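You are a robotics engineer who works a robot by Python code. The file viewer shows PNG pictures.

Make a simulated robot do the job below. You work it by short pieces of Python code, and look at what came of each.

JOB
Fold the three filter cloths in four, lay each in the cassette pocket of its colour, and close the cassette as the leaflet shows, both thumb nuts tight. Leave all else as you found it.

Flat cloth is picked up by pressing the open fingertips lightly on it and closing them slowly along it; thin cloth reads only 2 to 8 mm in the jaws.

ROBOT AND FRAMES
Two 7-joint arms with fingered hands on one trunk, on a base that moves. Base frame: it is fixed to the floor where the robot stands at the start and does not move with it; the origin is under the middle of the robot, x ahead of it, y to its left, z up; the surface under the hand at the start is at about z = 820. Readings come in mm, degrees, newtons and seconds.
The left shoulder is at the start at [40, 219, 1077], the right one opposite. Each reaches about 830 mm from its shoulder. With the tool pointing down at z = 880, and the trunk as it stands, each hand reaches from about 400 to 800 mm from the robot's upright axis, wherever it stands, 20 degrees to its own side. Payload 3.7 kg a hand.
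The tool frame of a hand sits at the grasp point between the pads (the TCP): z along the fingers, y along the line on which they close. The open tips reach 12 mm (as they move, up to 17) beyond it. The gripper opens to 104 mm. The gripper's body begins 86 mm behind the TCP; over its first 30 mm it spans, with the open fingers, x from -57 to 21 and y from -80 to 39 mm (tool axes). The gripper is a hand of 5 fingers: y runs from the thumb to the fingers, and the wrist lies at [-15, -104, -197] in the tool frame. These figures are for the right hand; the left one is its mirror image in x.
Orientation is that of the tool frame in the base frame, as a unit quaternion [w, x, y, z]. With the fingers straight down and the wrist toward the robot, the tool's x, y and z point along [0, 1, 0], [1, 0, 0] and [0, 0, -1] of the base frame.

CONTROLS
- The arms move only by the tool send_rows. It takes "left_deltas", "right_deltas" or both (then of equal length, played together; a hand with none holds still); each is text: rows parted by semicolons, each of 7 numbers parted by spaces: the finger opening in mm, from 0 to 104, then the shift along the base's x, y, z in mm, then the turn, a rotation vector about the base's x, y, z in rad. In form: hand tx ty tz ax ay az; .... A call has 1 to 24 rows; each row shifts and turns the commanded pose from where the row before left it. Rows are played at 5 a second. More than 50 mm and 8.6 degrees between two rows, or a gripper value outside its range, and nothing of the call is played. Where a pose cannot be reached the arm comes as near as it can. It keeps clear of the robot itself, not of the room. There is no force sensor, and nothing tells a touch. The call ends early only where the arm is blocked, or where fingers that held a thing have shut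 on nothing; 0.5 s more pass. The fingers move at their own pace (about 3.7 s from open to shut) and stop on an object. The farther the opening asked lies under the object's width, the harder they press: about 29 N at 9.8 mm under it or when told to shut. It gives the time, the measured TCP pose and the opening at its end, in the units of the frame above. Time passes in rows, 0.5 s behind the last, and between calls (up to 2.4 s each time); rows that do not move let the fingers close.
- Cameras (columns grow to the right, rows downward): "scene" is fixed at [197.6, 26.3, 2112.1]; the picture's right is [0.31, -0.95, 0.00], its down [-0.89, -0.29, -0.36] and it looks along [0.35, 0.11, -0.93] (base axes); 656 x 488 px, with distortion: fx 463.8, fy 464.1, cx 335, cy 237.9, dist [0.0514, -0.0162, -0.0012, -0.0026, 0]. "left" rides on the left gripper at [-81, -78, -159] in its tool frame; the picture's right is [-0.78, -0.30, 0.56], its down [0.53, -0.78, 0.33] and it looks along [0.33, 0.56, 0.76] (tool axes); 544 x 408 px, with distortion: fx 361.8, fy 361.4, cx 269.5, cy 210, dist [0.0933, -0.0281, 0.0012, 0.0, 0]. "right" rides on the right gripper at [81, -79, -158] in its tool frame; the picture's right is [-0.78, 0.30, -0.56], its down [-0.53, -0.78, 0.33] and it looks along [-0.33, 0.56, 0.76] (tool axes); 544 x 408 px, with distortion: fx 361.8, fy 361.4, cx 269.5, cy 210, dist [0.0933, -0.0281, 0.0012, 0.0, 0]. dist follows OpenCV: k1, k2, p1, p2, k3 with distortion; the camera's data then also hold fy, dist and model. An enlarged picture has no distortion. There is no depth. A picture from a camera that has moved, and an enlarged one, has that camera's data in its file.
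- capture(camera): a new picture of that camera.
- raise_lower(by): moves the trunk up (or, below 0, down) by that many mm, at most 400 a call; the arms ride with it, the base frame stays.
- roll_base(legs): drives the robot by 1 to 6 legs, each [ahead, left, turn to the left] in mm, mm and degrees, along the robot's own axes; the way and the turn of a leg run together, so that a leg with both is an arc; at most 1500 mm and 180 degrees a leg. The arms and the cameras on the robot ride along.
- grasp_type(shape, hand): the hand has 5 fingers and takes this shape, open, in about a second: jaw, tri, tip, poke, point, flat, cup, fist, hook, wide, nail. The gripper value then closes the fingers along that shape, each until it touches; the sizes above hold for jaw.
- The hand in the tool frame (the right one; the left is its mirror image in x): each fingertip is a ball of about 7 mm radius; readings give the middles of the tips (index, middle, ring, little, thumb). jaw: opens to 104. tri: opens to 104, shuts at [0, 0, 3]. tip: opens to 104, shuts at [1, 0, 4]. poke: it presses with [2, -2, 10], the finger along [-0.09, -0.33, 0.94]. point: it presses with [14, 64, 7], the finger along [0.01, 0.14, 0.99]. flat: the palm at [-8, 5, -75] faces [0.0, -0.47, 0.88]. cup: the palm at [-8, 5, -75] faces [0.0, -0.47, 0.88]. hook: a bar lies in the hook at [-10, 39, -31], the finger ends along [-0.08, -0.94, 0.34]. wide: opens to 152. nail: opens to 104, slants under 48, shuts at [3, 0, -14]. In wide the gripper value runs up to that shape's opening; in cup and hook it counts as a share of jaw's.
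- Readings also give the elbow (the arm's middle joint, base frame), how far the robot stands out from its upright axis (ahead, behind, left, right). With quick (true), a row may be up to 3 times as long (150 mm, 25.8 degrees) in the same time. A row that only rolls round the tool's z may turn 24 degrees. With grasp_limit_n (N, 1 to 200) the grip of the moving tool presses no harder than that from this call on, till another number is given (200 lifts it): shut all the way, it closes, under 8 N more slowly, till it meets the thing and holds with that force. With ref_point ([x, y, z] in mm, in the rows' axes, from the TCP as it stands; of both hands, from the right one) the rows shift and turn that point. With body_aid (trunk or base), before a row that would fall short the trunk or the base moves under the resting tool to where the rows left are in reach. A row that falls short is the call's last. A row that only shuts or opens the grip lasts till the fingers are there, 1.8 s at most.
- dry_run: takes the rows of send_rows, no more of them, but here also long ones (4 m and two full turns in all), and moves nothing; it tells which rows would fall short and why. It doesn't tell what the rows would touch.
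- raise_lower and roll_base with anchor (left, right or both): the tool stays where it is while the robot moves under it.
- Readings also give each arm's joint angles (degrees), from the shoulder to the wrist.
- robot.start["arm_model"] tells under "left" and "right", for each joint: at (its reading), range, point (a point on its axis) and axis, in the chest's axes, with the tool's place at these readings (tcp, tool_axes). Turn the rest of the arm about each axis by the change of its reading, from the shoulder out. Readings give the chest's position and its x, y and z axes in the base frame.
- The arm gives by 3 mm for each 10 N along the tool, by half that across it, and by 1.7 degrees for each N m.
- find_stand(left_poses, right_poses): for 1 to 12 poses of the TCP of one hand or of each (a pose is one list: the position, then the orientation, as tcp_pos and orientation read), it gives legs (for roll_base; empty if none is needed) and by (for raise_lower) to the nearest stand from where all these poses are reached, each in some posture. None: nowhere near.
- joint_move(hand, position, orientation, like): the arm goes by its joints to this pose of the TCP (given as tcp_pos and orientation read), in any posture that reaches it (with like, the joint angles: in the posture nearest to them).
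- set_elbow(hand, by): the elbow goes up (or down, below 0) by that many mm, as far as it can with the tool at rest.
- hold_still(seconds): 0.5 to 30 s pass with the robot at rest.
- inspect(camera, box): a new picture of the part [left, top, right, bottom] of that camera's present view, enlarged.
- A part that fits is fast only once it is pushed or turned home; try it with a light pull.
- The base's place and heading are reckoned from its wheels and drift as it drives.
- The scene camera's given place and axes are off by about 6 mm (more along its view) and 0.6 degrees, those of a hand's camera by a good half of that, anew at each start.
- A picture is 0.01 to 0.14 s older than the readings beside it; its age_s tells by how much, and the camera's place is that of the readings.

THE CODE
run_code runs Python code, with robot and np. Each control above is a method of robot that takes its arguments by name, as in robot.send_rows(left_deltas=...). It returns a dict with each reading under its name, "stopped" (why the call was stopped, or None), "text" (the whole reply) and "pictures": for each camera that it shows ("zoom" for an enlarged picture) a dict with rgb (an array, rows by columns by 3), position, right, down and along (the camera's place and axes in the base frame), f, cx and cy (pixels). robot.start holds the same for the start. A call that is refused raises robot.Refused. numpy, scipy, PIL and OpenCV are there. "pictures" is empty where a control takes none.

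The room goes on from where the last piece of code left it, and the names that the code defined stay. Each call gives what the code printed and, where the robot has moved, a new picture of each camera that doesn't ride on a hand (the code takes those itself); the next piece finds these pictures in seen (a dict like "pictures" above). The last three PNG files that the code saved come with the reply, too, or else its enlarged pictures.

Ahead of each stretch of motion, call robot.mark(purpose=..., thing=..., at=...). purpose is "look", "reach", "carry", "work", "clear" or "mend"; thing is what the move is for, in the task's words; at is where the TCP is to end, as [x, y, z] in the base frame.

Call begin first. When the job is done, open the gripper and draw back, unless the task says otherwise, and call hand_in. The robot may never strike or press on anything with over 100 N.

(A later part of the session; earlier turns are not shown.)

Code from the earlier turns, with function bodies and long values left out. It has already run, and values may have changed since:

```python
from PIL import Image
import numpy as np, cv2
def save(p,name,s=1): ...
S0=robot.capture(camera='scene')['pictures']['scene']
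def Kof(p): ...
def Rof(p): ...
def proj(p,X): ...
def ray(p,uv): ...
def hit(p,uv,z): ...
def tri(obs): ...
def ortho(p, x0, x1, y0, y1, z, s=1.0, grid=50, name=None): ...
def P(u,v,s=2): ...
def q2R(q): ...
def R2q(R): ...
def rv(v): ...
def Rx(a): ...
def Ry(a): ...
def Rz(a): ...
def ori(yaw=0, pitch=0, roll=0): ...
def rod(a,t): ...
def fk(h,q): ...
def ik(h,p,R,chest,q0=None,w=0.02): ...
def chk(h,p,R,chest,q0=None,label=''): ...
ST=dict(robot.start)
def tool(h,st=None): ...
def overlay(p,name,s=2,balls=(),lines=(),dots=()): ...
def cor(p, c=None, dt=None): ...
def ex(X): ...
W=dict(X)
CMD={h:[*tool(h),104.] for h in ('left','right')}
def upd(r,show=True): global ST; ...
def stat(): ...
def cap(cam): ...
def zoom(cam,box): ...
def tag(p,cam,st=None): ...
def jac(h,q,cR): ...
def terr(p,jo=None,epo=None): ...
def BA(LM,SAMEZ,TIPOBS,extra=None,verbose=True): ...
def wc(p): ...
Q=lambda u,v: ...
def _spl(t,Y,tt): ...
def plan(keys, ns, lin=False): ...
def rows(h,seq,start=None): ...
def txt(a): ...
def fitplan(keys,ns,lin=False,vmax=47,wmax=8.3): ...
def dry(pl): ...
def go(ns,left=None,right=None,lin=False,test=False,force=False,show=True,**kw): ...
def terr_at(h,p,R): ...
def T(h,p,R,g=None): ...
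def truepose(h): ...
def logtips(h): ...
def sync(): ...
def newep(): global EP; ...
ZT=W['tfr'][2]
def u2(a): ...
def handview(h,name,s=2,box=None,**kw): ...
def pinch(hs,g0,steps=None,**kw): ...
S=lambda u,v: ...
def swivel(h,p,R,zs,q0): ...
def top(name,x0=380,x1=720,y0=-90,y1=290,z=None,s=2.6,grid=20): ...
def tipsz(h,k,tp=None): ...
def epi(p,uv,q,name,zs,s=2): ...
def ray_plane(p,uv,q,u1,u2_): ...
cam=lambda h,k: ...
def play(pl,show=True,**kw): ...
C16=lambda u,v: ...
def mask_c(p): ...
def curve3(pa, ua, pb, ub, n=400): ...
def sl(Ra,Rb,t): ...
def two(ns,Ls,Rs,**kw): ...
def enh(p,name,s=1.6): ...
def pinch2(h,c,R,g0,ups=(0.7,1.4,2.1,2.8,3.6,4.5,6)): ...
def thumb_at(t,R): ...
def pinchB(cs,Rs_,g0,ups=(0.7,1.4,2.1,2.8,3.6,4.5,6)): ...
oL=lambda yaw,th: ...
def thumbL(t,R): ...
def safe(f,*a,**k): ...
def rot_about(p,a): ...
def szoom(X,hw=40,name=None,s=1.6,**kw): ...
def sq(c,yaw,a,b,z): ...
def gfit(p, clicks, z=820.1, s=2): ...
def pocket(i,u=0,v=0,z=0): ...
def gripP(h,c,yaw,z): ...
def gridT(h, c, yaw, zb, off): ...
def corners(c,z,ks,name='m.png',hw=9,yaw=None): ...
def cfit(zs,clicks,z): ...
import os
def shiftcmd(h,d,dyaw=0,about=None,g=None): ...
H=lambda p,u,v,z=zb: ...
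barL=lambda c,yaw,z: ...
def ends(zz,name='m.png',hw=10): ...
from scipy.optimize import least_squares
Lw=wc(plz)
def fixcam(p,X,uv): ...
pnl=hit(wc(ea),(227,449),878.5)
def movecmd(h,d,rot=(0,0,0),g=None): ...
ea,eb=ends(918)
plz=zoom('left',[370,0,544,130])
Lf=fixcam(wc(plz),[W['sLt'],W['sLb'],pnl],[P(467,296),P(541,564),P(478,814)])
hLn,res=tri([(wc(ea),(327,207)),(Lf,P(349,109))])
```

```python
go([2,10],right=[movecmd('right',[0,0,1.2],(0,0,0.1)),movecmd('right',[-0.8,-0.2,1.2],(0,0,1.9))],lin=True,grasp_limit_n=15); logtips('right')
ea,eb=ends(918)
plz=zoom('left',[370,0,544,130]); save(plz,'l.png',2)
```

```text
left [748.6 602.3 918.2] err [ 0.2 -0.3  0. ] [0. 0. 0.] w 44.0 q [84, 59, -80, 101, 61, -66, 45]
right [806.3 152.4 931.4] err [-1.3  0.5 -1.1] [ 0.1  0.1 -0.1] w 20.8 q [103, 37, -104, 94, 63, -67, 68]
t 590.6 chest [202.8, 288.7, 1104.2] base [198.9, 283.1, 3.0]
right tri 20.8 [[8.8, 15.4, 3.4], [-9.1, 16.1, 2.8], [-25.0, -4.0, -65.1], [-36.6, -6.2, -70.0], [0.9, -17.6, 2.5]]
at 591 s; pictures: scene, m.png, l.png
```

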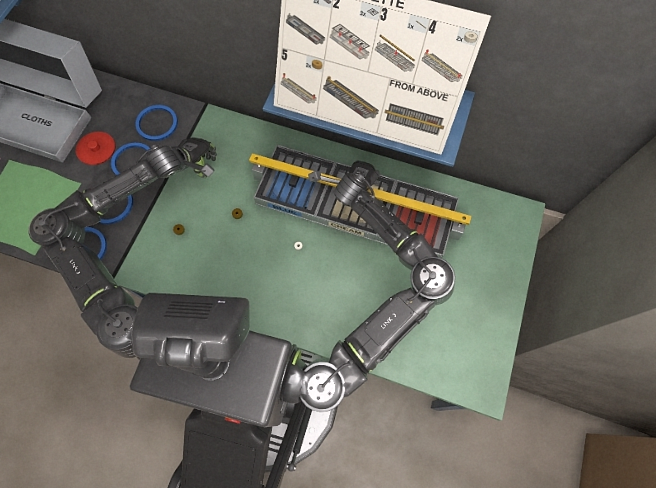

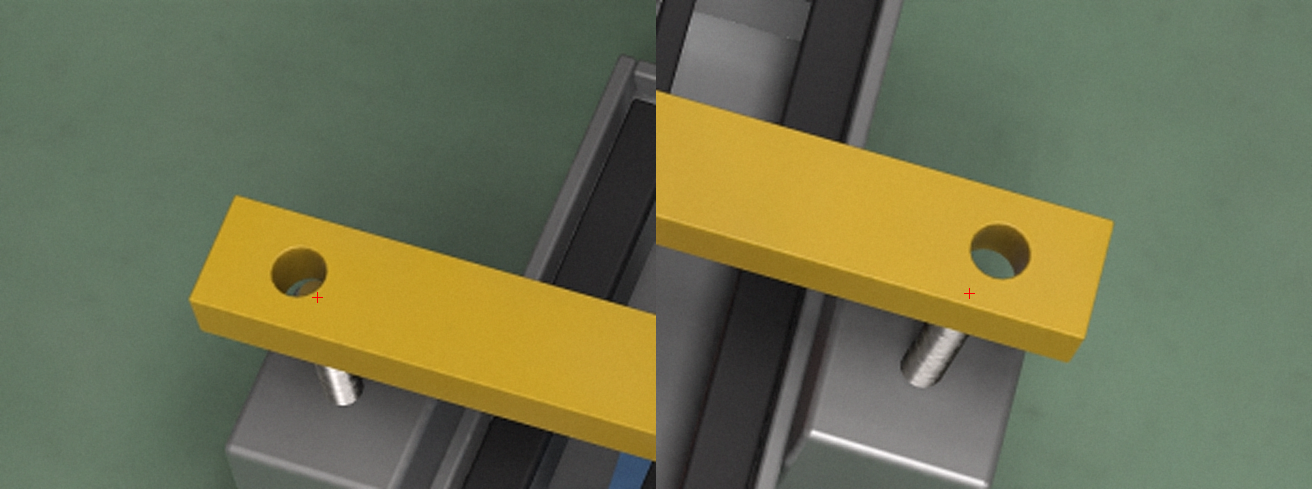

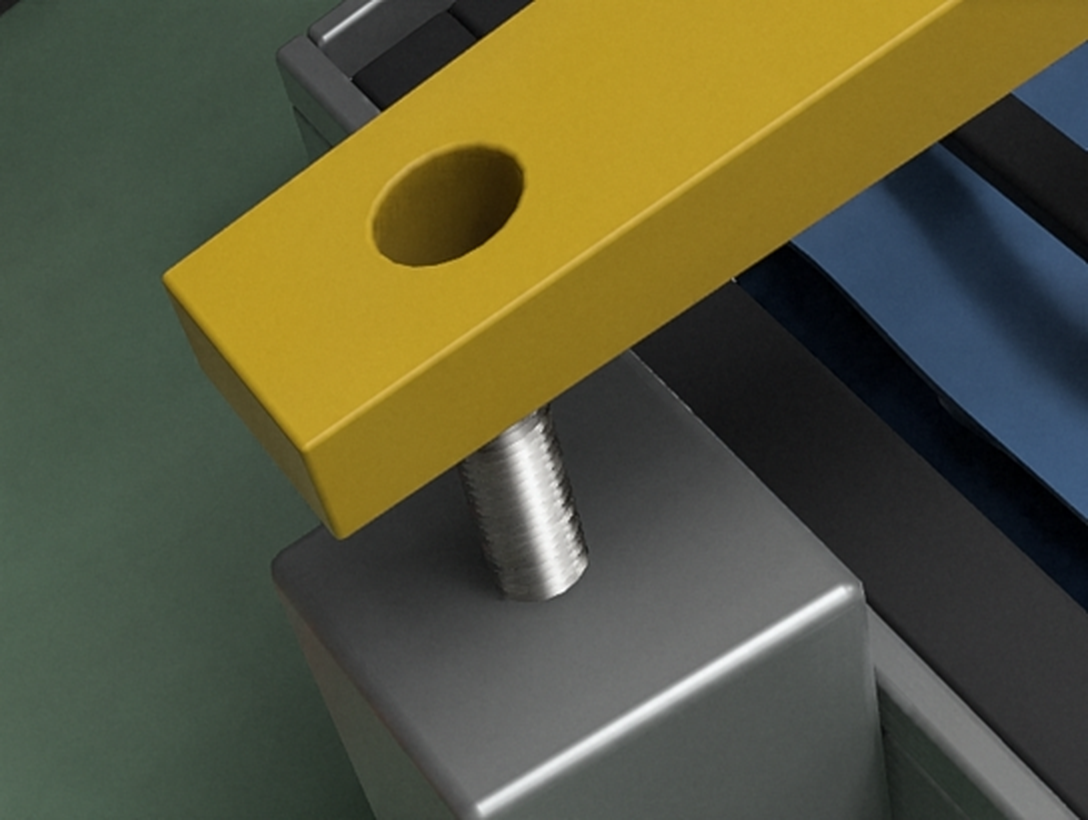

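```python
Lf=fixcam(wc(plz),[W['sLb'],pnl,W['sLt']],[P(540,565),P(477,815),P(466,297)])
hLn,res=tri([(wc(ea),(299,272)),(Lf,P(447,205))]); print('left hole',hLn,res)
print('corner',tri([(wc(ea),(190,300)),(Lf,P(306,449))]),tri([(wc(ea),(201,331)),(Lf,P(341,540))]))
for z in (926,930,934): 
    q=hit(wc(eb),(1000-656,251),z); print(z,q.round(1),np.linalg.norm(q-hLn).round(1))
print(truepose('right')[0])
```

```text
cam shift [-2.91 -2.34 -3.07] res [ 2.7 -0.9  0.1 -0.2 -2.4  1. ]
left hole [804.3 468.  926.5] [0.4 0.4]
corner (array([792.5, 485.6, 926.2]), array([0.4, 0.4])) (array([792.8, 485.6, 914.7]), array([0.2, 0.2]))
926 [ 803.4 -157.5  926. ] 625.5
930 [ 801.3 -156.9  930. ] 624.9
934 [ 799.3 -156.3  934. ] 624.3
[803.7540743  157.9982759  934.12359521]
at 591 s; pictures: none, as the robot has not moved
```

```python
go([3,3],right=[movecmd('right',[1.4,0.0,0],(0,0,-0.22)),movecmd('right',[1.4,0.0,-4.5],(0,0,-0.22))],lin=True); logtips('right')
ea,eb=ends(918)
plz=zoom('left',[370,0,544,130]); save(plz,'l.png',2)
```

```text
left [748.6 602.3 918.2] err [ 0.2 -0.3  0. ] [0. 0. 0.] w 44.0 q [84, 59, -80, 101, 61, -66, 45]
right [808.1 152.6 927.1] err [-0.9  0.7 -0.9] [0.1 0.1 0.1] w 20.8 q [102, 37, -104, 93, 62, -67, 68]
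t 592.1 chest [202.8, 288.7, 1104.2] base [198.9, 283.1, 3.0]
right tri 20.8 [[8.8, 15.4, 3.4], [-9.1, 16.1, 2.8], [-25.0, -4.0, -65.1], [-36.6, -6.2, -70.0], [0.9, -17.6, 2.5]]
at 592 s; pictures: scene, m.png, l.png
```

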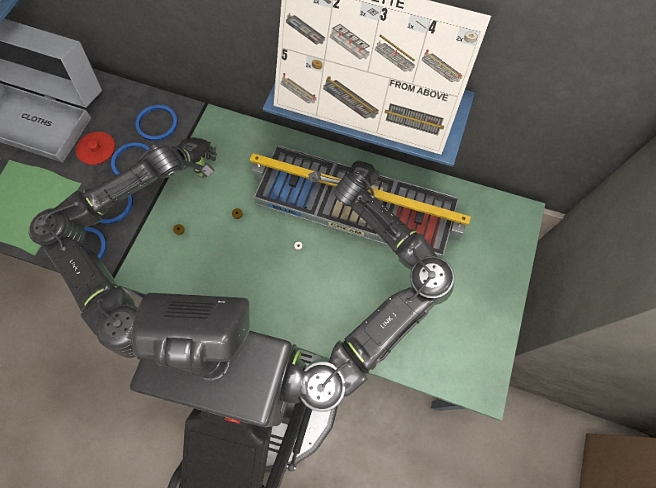

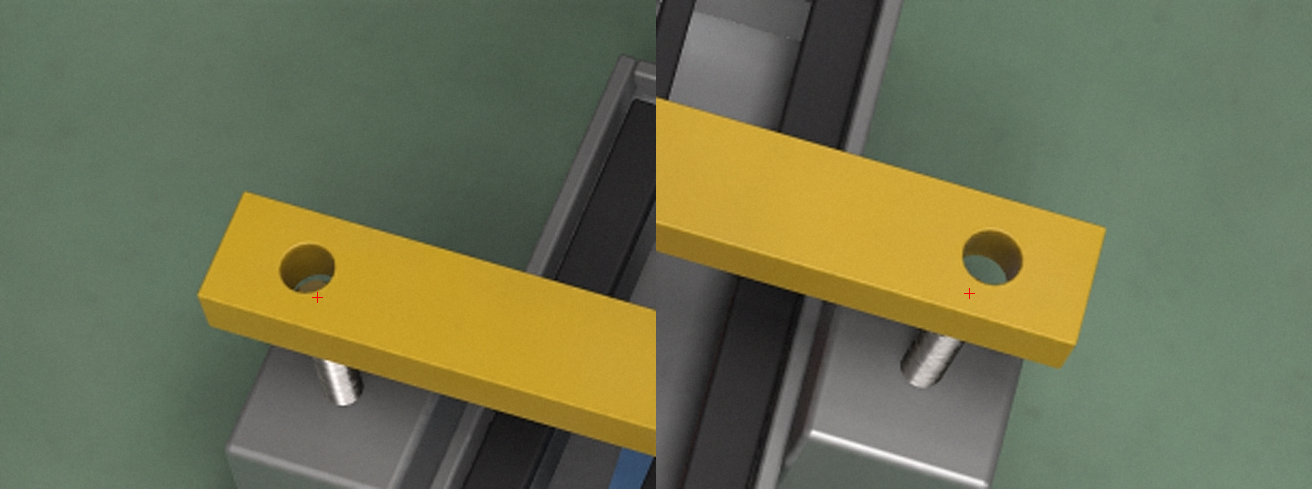

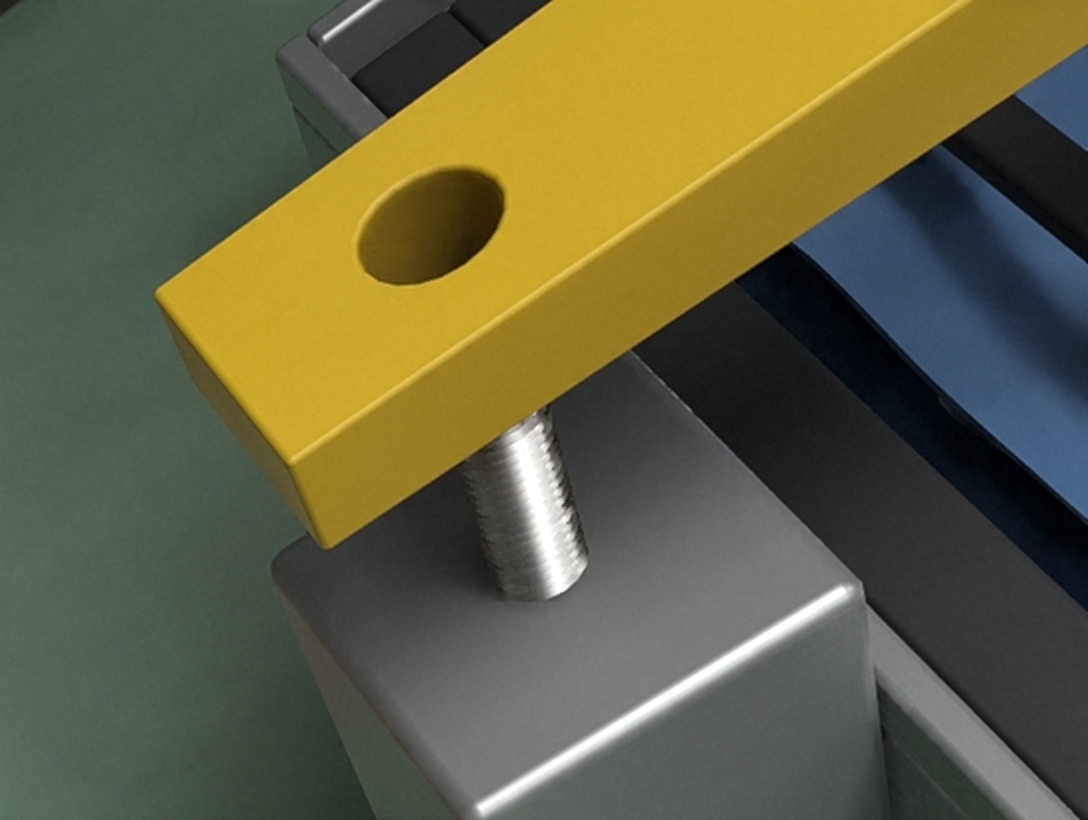

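```python
hLn,res=tri([(wc(ea),(307,267)),(Lf,P(431,225))]); print('left hole',hLn,res)
print('corner',tri([(wc(ea),(198,294)),(Lf,P(292,462))]),tri([(wc(ea),(209,325)),(Lf,P(328,549))]))
for z in (924,926,928,930): 
    q=hit(wc(eb),(992-656,257),z); print(z,q.round(1),np.linalg.norm(q-hLn).round(1))
print(truepose('right')[0])
```

```text
left hole [807.8 468.4 922.3] [0.5 0.5]
corner (array([796.2, 486.2, 922. ]), array([0.5, 0.5])) (array([796.4, 486.1, 910.7]), array([0.3, 0.3]))
924 [ 802.8 -156.6  924. ] 625.1
926 [ 801.8 -156.3  926. ] 624.8
928 [ 800.7 -156.   928. ] 624.5
930 [ 799.7 -155.7  930. ] 624.2
[805.57634839 158.23054645 929.83573266]
at 592 s; pictures: none, as the robot has not moved
```

```python
go([2,4],right=[movecmd('right',[-0.6,0,-1.5],(0.1,0,0)),movecmd('right',[-0.6,0,-9],(0.2,0,0))],lin=True); logtips('right')
ea,eb=ends(918)
```

```text
left [748.6 602.3 918.2] err [ 0.2 -0.3  0. ] [0. 0. 0.] w 44.0 q [84, 59, -80, 101, 61, -66, 45]
right [807.6 151.9 917.9] err [-0.8  0.  -1.1] [-0.1  0.1  0.1] w 19.2 q [101, 37, -104, 93, 61, -66, 69]
t 593.7 chest [202.8, 288.7, 1104.2] base [198.9, 283.1, 3.0]
right tri 19.2 [[8.1, 16.8, 4.4], [-8.9, 17.1, 4.3], [-25.0, -4.0, -65.1], [-36.6, -6.2, -70.0], [0.5, -16.8, 2.9]]
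at 594 s; pictures: scene, m.png
```

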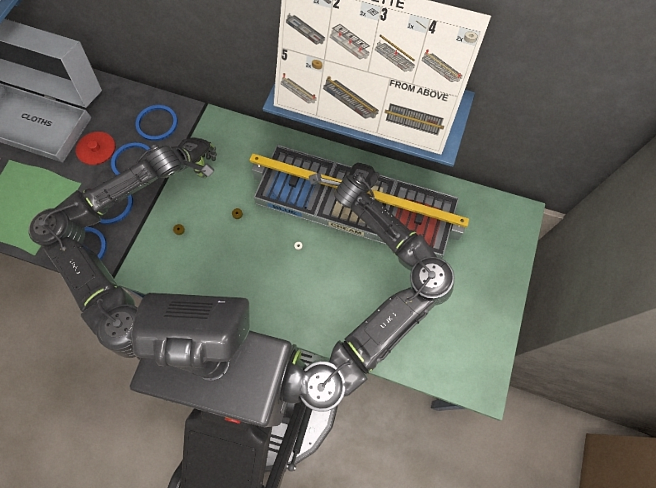

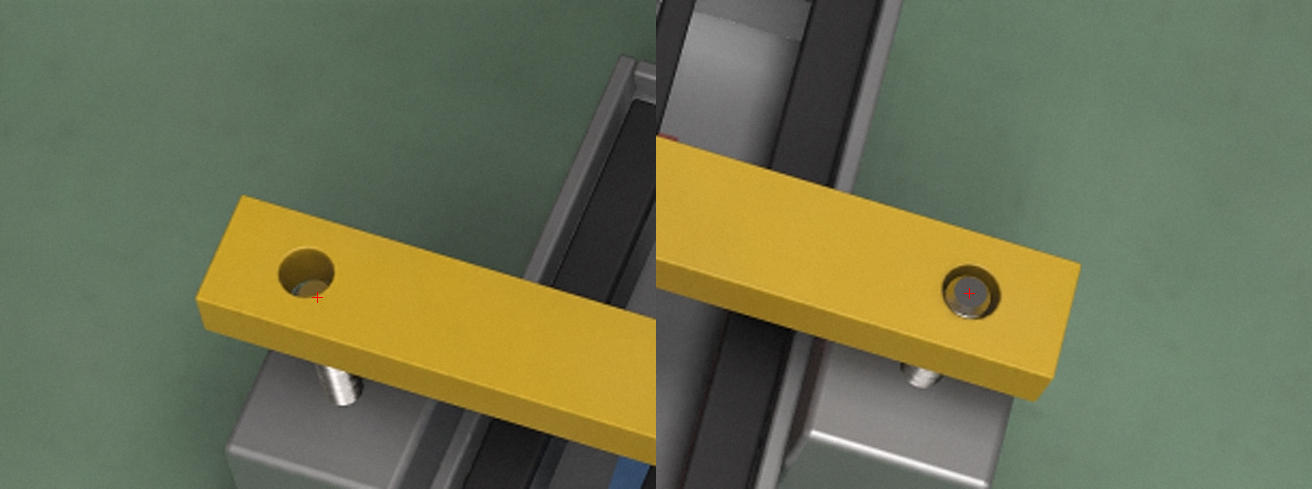

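```python
plz=zoom('left',[405,5,495,95]); save(plz,'l.png',1.6)
uv=proj(wc(S0),W['sLt'][None])[0]; 
im=Image.fromarray(ea['rgb']).crop((180,180,420,420)).resize((960,960),Image.LANCZOS); im.save('a.png')
im=Image.fromarray(eb['rgb']).crop((200,180,440,420)).resize((960,960),Image.LANCZOS); im.save('b.png')
plz2=zoom('left',[370,0,544,130]); save(plz2,'l.png',2)
```

```text
at 594 s; pictures: a.png, b.png, l.png
```

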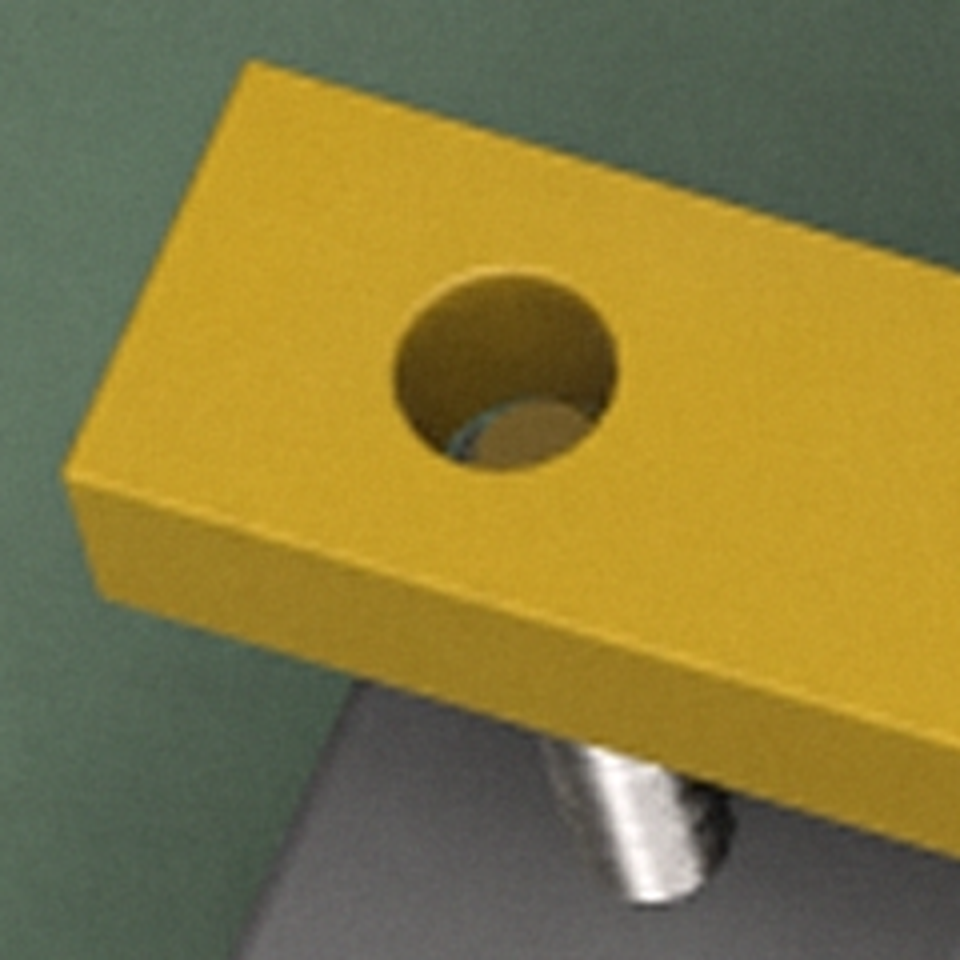

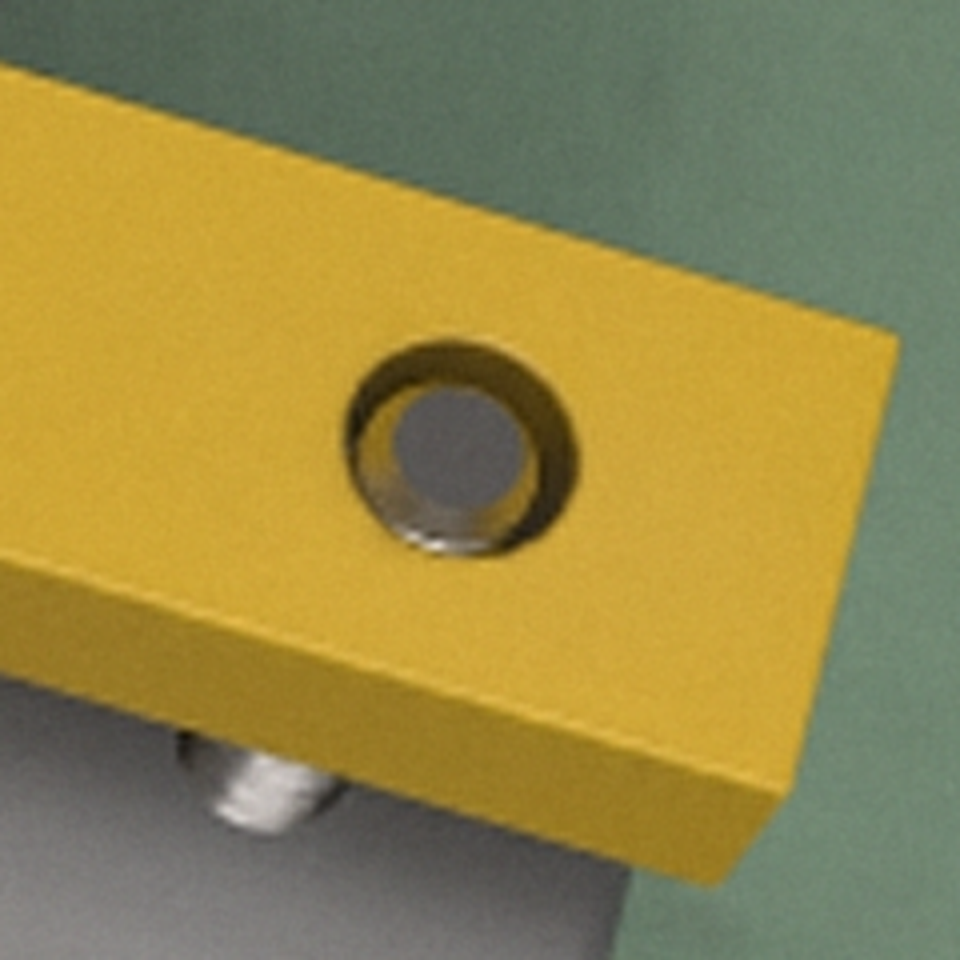

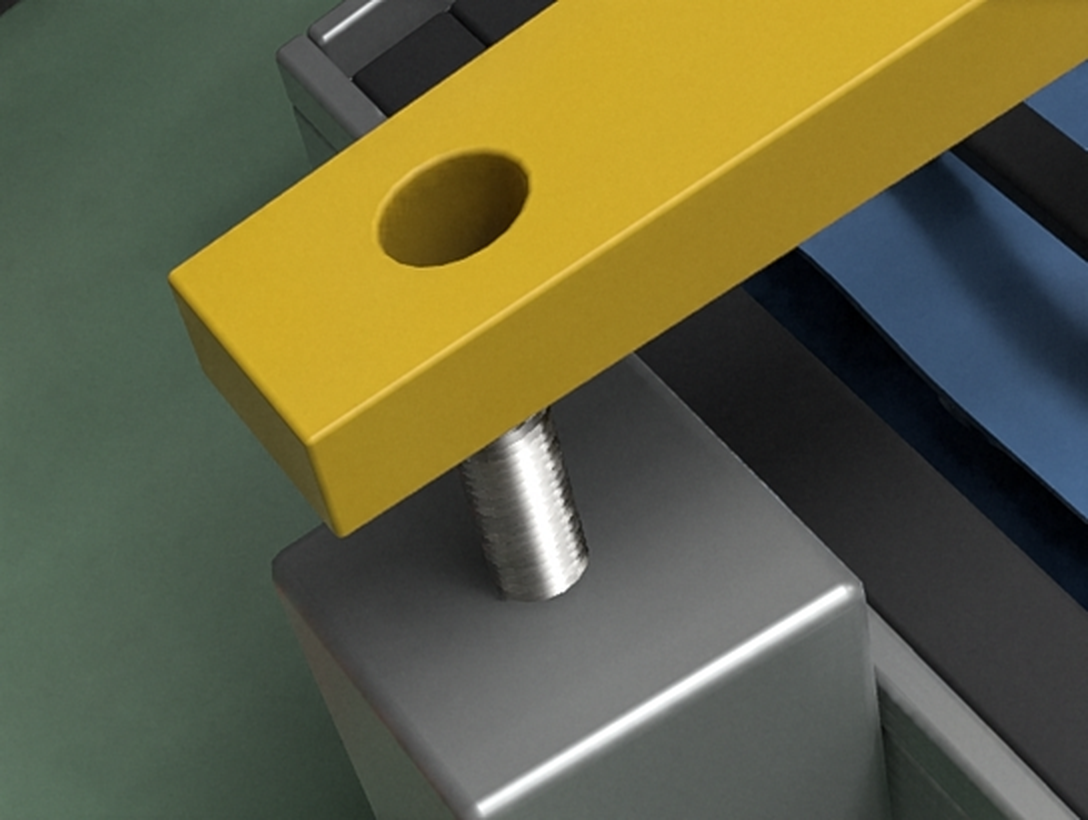

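```python
Lf2=fixcam(wc(plz2),[W['sLb'],pnl,W['sLt']],[P(540,565),P(477,815),P(466,297)])
hLn,res=tri([(wc(ea),(180+506/4-.4,180+371/4-.4)),(Lf2,P(454,207))]); print('left hole',hLn,res)
print('corner',tri([(wc(ea),(180+64/4-.4,180+470/4-.4)),(Lf2,P(310,443))]),tri([(wc(ea),(180+103/4-.4,180+597/4-.4)),(Lf2,P(343,537))]))
print(hit(wc(eb),(200+462/4-.4,180+447/4-.4),913.5),hit(wc(eb),(200+461/4-.4,180+448/4-.4),913.5))
```

```text
cam shift [-2.91 -2.34 -3.07] res [ 2.7 -0.9  0.1 -0.2 -2.4  1. ]
left hole [805.4 467.3 924.9] [0.5 0.5]
corner (array([793.7, 485. , 925.4]), array([0.5, 0.5])) (array([793.8, 485.3, 913.8]), array([0.3, 0.3]))
[ 800.31670484 -156.0540028   913.5       ] [ 800.25437585 -156.02128945  913.5       ]
at 594 s; pictures: none, as the robot has not moved
```

```python
go([3,3],right=[movecmd('right',[1.1,0.3,0.3],(0,0,-0.25)),movecmd('right',[1.1,0.3,-2],(-0.7,0,-0.25))],lin=True); logtips('right')
ea,eb=ends(918)
plz2=zoom('left',[370,0,544,130]); save(plz2,'l.png',2)
```

```text
left [748.6 602.4 918.1] err [ 0.2 -0.2 -0.1] [0. 0. 0.] w 44.0 q [84, 59, -80, 101, 61, -66, 45]
right [808.8 152.4 915.8] err [-0.7  0.2 -1.2] [ 0.1  0.1 -0.1] w 19.8 q [101, 36, -104, 93, 61, -67, 70]
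t 595.3 chest [202.8, 288.8, 1104.2] base [198.9, 283.1, 3.0]
right tri 19.8 [[8.1, 16.8, 4.4], [-8.2, 17.3, 2.7], [-25.0, -4.0, -65.1], [-36.6, -6.2, -70.0], [0.5, -16.8, 2.9]]
at 595 s; pictures: scene, m.png, l.png
```

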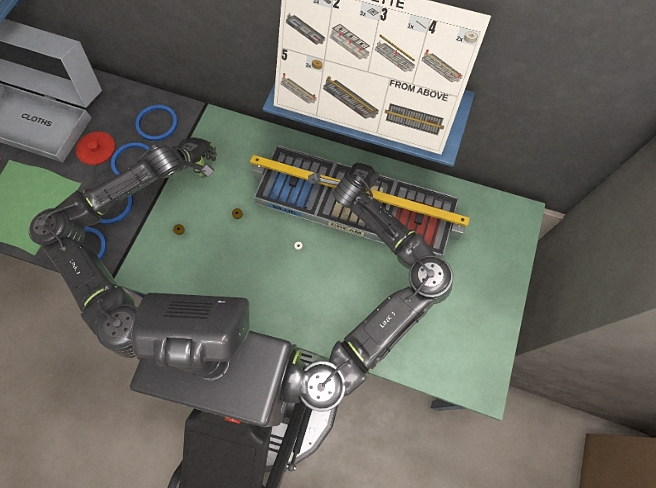

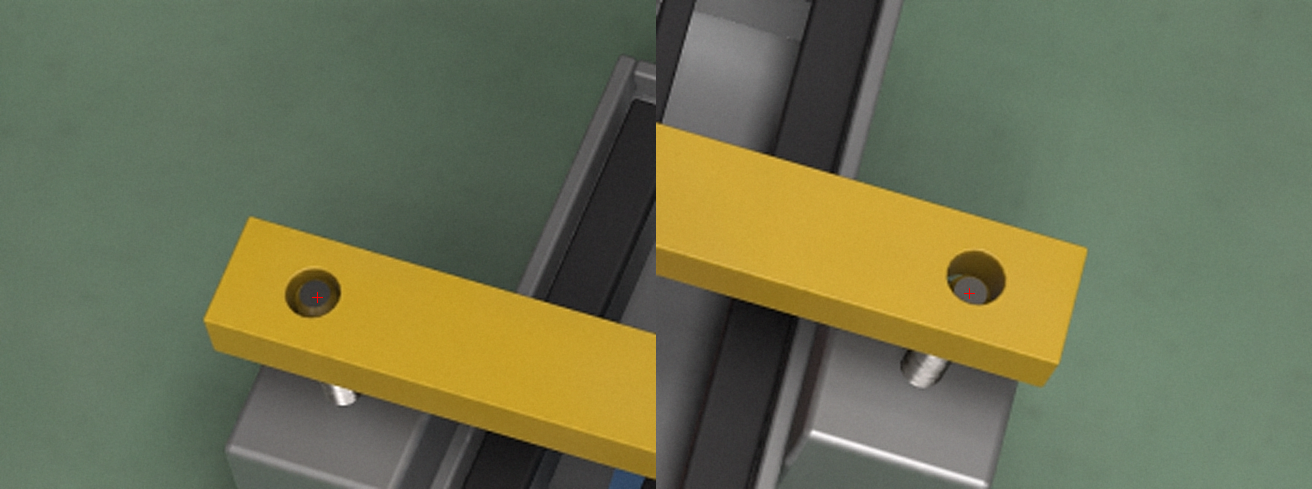

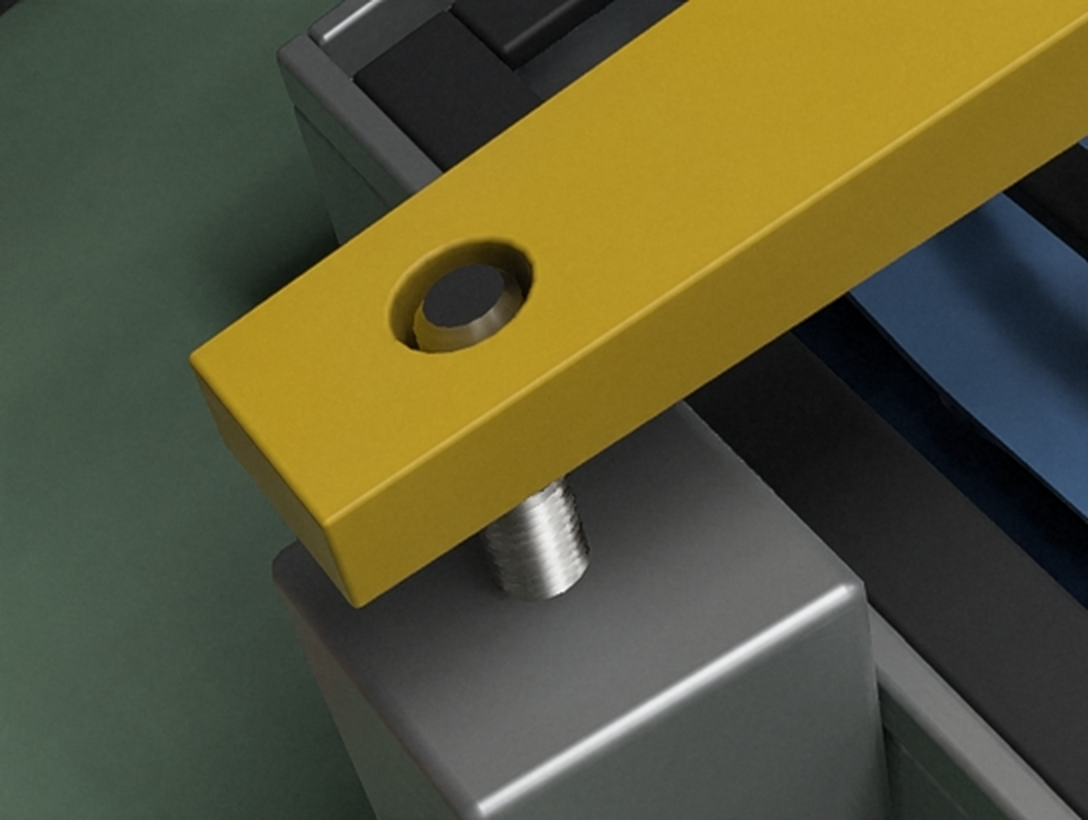

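```python
go([3,6],right=[movecmd('right',[0,0,-6],(0.3,0,0)),movecmd('right',[0,0,-25.5],(0.4,0,0))],lin=True); logtips('right')
ea,eb=ends(895)
plz2=zoom('left',[370,0,544,130]); save(plz2,'l.png',2)
```

```text
left [748.6 602.4 918.2] err [ 0.2 -0.2  0. ] [0. 0. 0.] w 44.0 q [84, 59, -80, 101, 61, -66, 45]
right [808.7 153.  890.2] err [-0.8  0.8 -1.3] [ 0.1  0.2 -0.1] w 20.8 q [98, 36, -105, 93, 58, -65, 71]
t 598.1 chest [202.8, 288.8, 1104.2] base [198.9, 283.1, 3.0]
right tri 20.8 [[9.7, 16.2, 4.7], [-8.2, 17.3, 2.7], [-25.0, -4.0, -65.1], [-36.6, -6.2, -70.0], [0.7, -17.5, 2.4]]
at 598 s; pictures: scene, m.png, l.png
```

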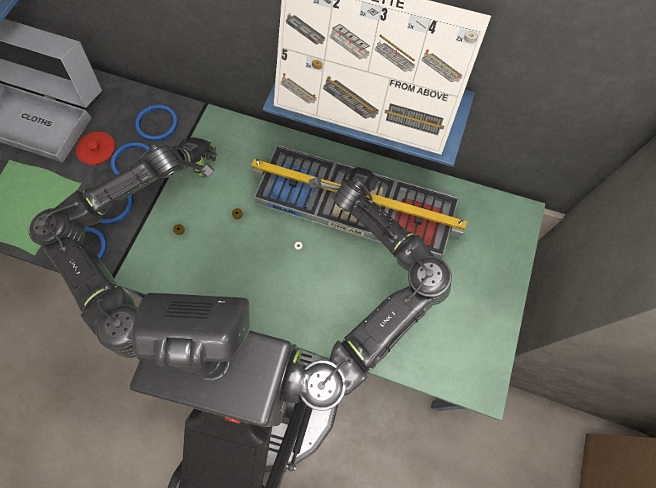

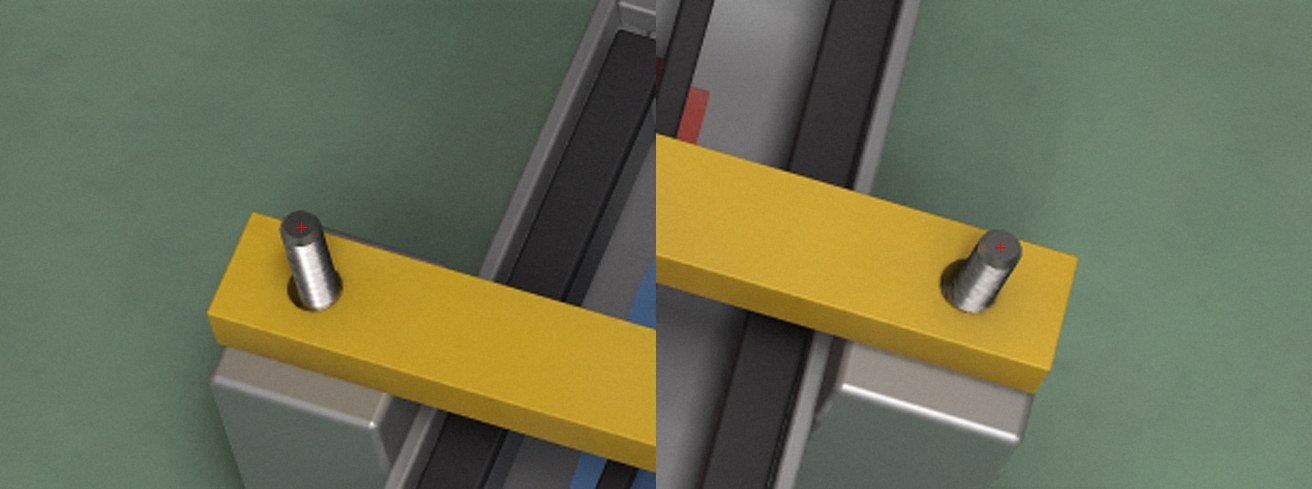

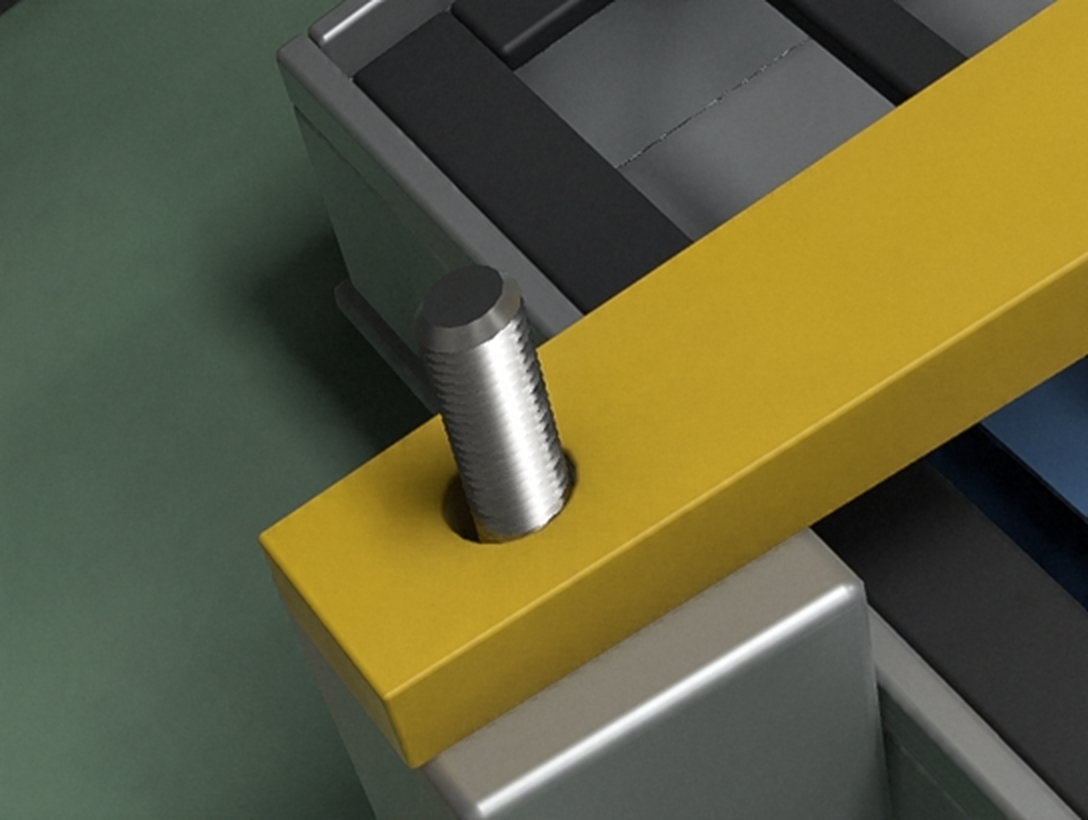

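```python
robot.mark(purpose='clear',thing='yellow bar',at=[760,110,925])
go([1,3,3],right=[movecmd('right',[0,0,-1]),movecmd('right',[0,0,-1],g=40),movecmd('right',[-6,-3,30],g=42)],lin=True)
def mosaic(items,name='m.png',hw=8):
    ps=[];ims=[]
    for X in items:
        ps.append(szoom(X,hw,'tmp.png',1,dots=[X])); ims.append(Image.open('tmp.png').copy())
    os.remove('tmp.png'); M=Image.new('RGB',(1312,489*((len(ims)+1)//2)))
    for i,im in enumerate(ims): M.paste(im,((i%2)*656,(i//2)*489))
    M.save(name); return ps
def mh(ps,i,u,v,z): return hit(wc(ps[i]),(u-(i%2)*656,v-(i//2)*489),z)
ps=mosaic([[616,277,825.1],[623,-101,825.1],[660,487,829.4],[557,638,829.4]])
ea,eb=ends(895,'e.png')
```

```text
left [748.3 602.5 918.2] err [-0.1 -0.1  0. ] [0. 0. 0.] w 44.0 q [84, 59, -80, 101, 61, -66, 45]
right [802.5 150.5 920.6] err [-1.   1.3 -0.9] [ 0.2  0.3 -0.1] w 42.2 q [102, 37, -104, 94, 62, -67, 70]
t 600.8 chest [201.8, 288.7, 1104.4] base [198.9, 283.1, 3.0]
at 601 s; pictures: scene, m.png, e.png
```

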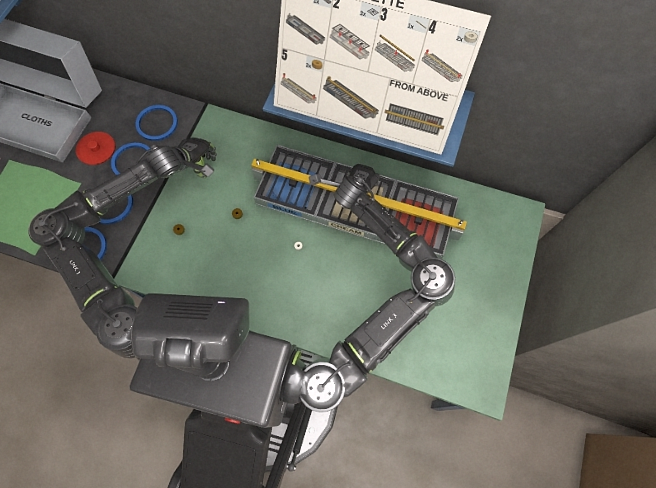

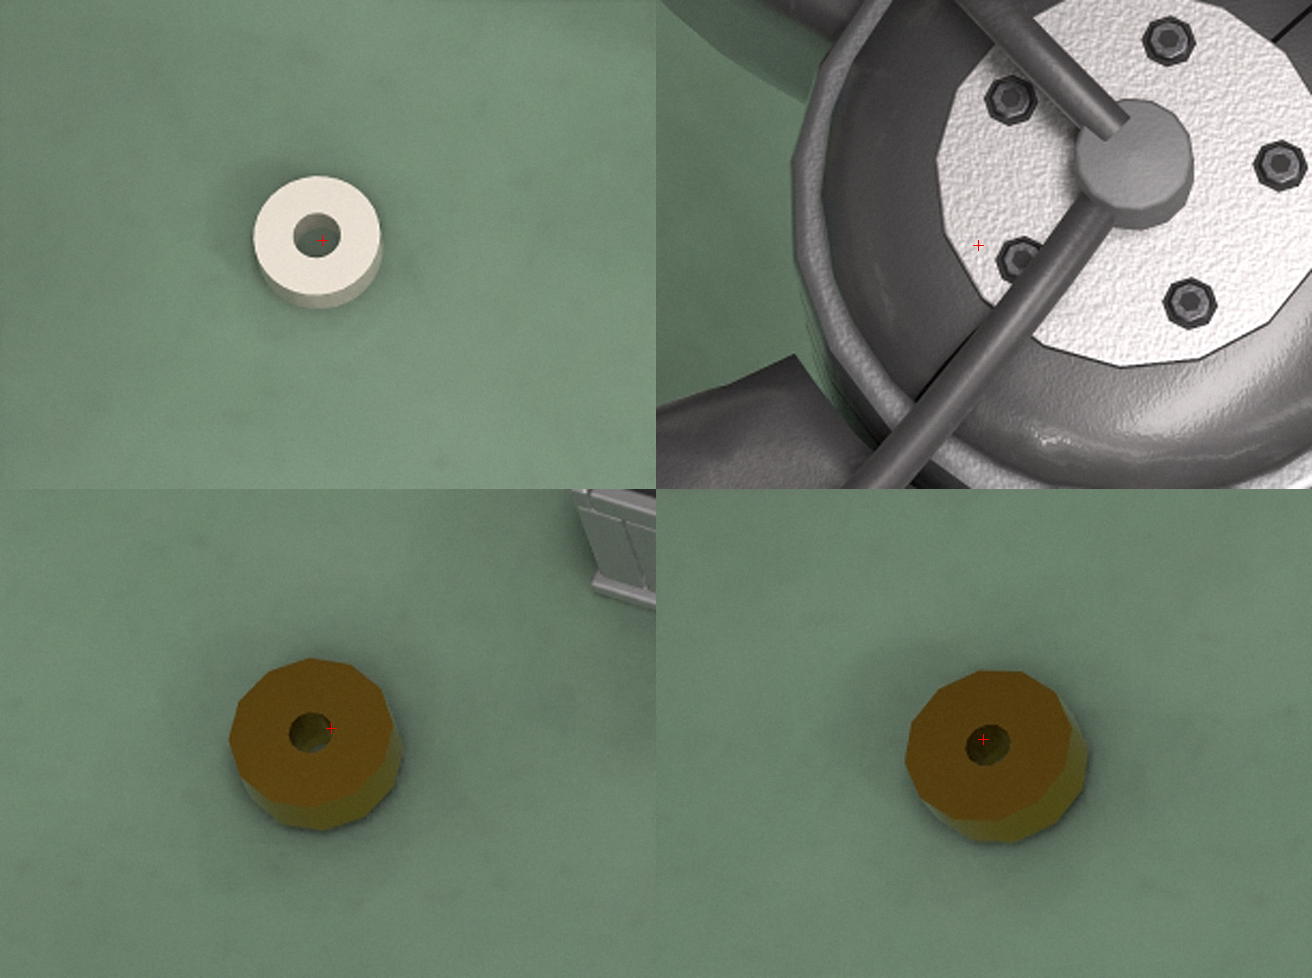

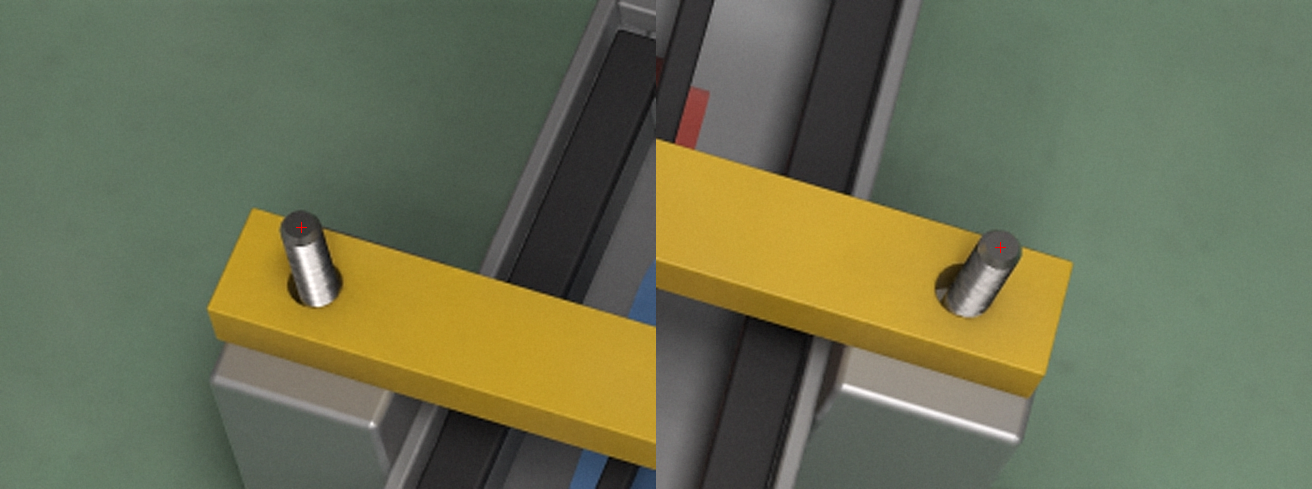

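```python
w1=mh(ps,0,317,235,825.1); print('w1',w1,'OD',np.linalg.norm(mh(ps,0,254,235,825.1)-mh(ps,0,380,235,825.1)),'ID',np.linalg.norm(mh(ps,0,293,235,825.1)-mh(ps,0,341,235,825.1)))
for z in (823,824,825,826): print(z,np.linalg.norm(mh(ps,0,318,295,z)[:2]-mh(ps,0,320,309,ZT)[:2]).round(2))
for z in (827,828,829,830,831): print('nut',z,np.linalg.norm(mh(ps,2,310,808,z)[:2]-mh(ps,2,322,831,ZT)[:2]).round(2))
n1=mh(ps,2,311,733,829.4); n2=mh(ps,3,988,745,829.4); print(n1,n2,'OD',np.linalg.norm(mh(ps,2,310,657,829.4)-mh(ps,2,310,808,829.4)),'ID',np.linalg.norm(mh(ps,2,289,733,829.4)-mh(ps,2,333,733,829.4)))
w2=W['w2'].copy()
r=robot.grasp_type(shape='tri',hand='left'); upd(r,False); logtips('left'); CMD['left'][2]=ST['left_grip_width']
RwL=ori(-45,1.5,0); RwR=ori(35,1.5,0)
robot.mark(purpose='reach',thing='the two white washers',at=[*w1[:2].round(),830])
LK=[((690,470,920),ori(-20,2,0),70),((w1[0]+6,w1[1]+22,885),ori(-42,1.5,0),46),((w1[0],w1[1],850),RwL,40)]
RK=[((715,50,918),ori(10,3,0),42),((w2[0]+10,w2[1]+20,885),ori(32,1.5,0),40),((w2[0],w2[1],850),RwR,40)]
two([5,5,3],LK,RK)
circ=lambda c,r,z:[[c[0]+r*np.cos(a),c[1]+r*np.sin(a),z] for a in np.linspace(0,2*np.pi,17)]
pl_=handview('left','l.png',2,box=[200,220,380,355],lines=[circ(w1,12.3,825.1),circ(w1,4.6,825.1)])
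pr=handview('right','r.png',2,box=[160,220,340,355],lines=[circ(w2,12.3,825.1),circ(w2,4.6,825.1)])
tps={h:truepose(h) for h in ('left','right')}
ps2=[szoom([*w[:2],835],10,n,1,balls=[(tps[h][0]+tps[h][1]@t,8) for t in np.array(ST[h+'_fingertips'])[[0,1,4]]],dots=[w]) for h,w,n in (('left',w1,'a.png'),('right',w2,'b.png'))]
M=Image.new('RGB',(1312,489)); M.paste(Image.open('a.png'),(0,0)); M.paste(Image.open('b.png'),(656,0)); M.save('m.png'); os.remove('a.png'); os.remove('b.png')
```

```text
w1 [616.78220002 278.47029103 825.1       ] OD 24.012329393132394 ID 9.147554052466297
823 0.2
824 0.4
825 0.74
826 1.11
nut 827 0.21
nut 828 0.68
nut 829 1.17
nut 830 1.67
nut 831 2.17
[657.88150443 490.54837207 829.4       ] [556.17671984 636.63754299 829.4       ] OD 32.444498895000415 ID 8.594948086669673
left tri 96.7 [[-8.4, 55.8, 3.7], [9.1, 57.7, 4.0], [25.2, -7.0, -52.1], [36.7, -9.3, -55.9], [-0.3, -57.7, 2.3]]
left [620.1 281.1 850.4] err [0.1 1.2 0.1] [ 0.2 -0.1  0.2] w 39.7 q [77, 29, -87, 116, 51, -63, 46]
right [ 622.4 -104.6  846. ] err [-0.5  1.1 -1.5] [0.3 0.2 0.1] w 40.9 q [98, 95, -110, 109, 100, -44, -24]
t 605.9 chest [200.9, 286.5, 1104.6] base [198.9, 283.1, 3.0]
at 606 s; pictures: scene, l.png, r.png, m.png
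```

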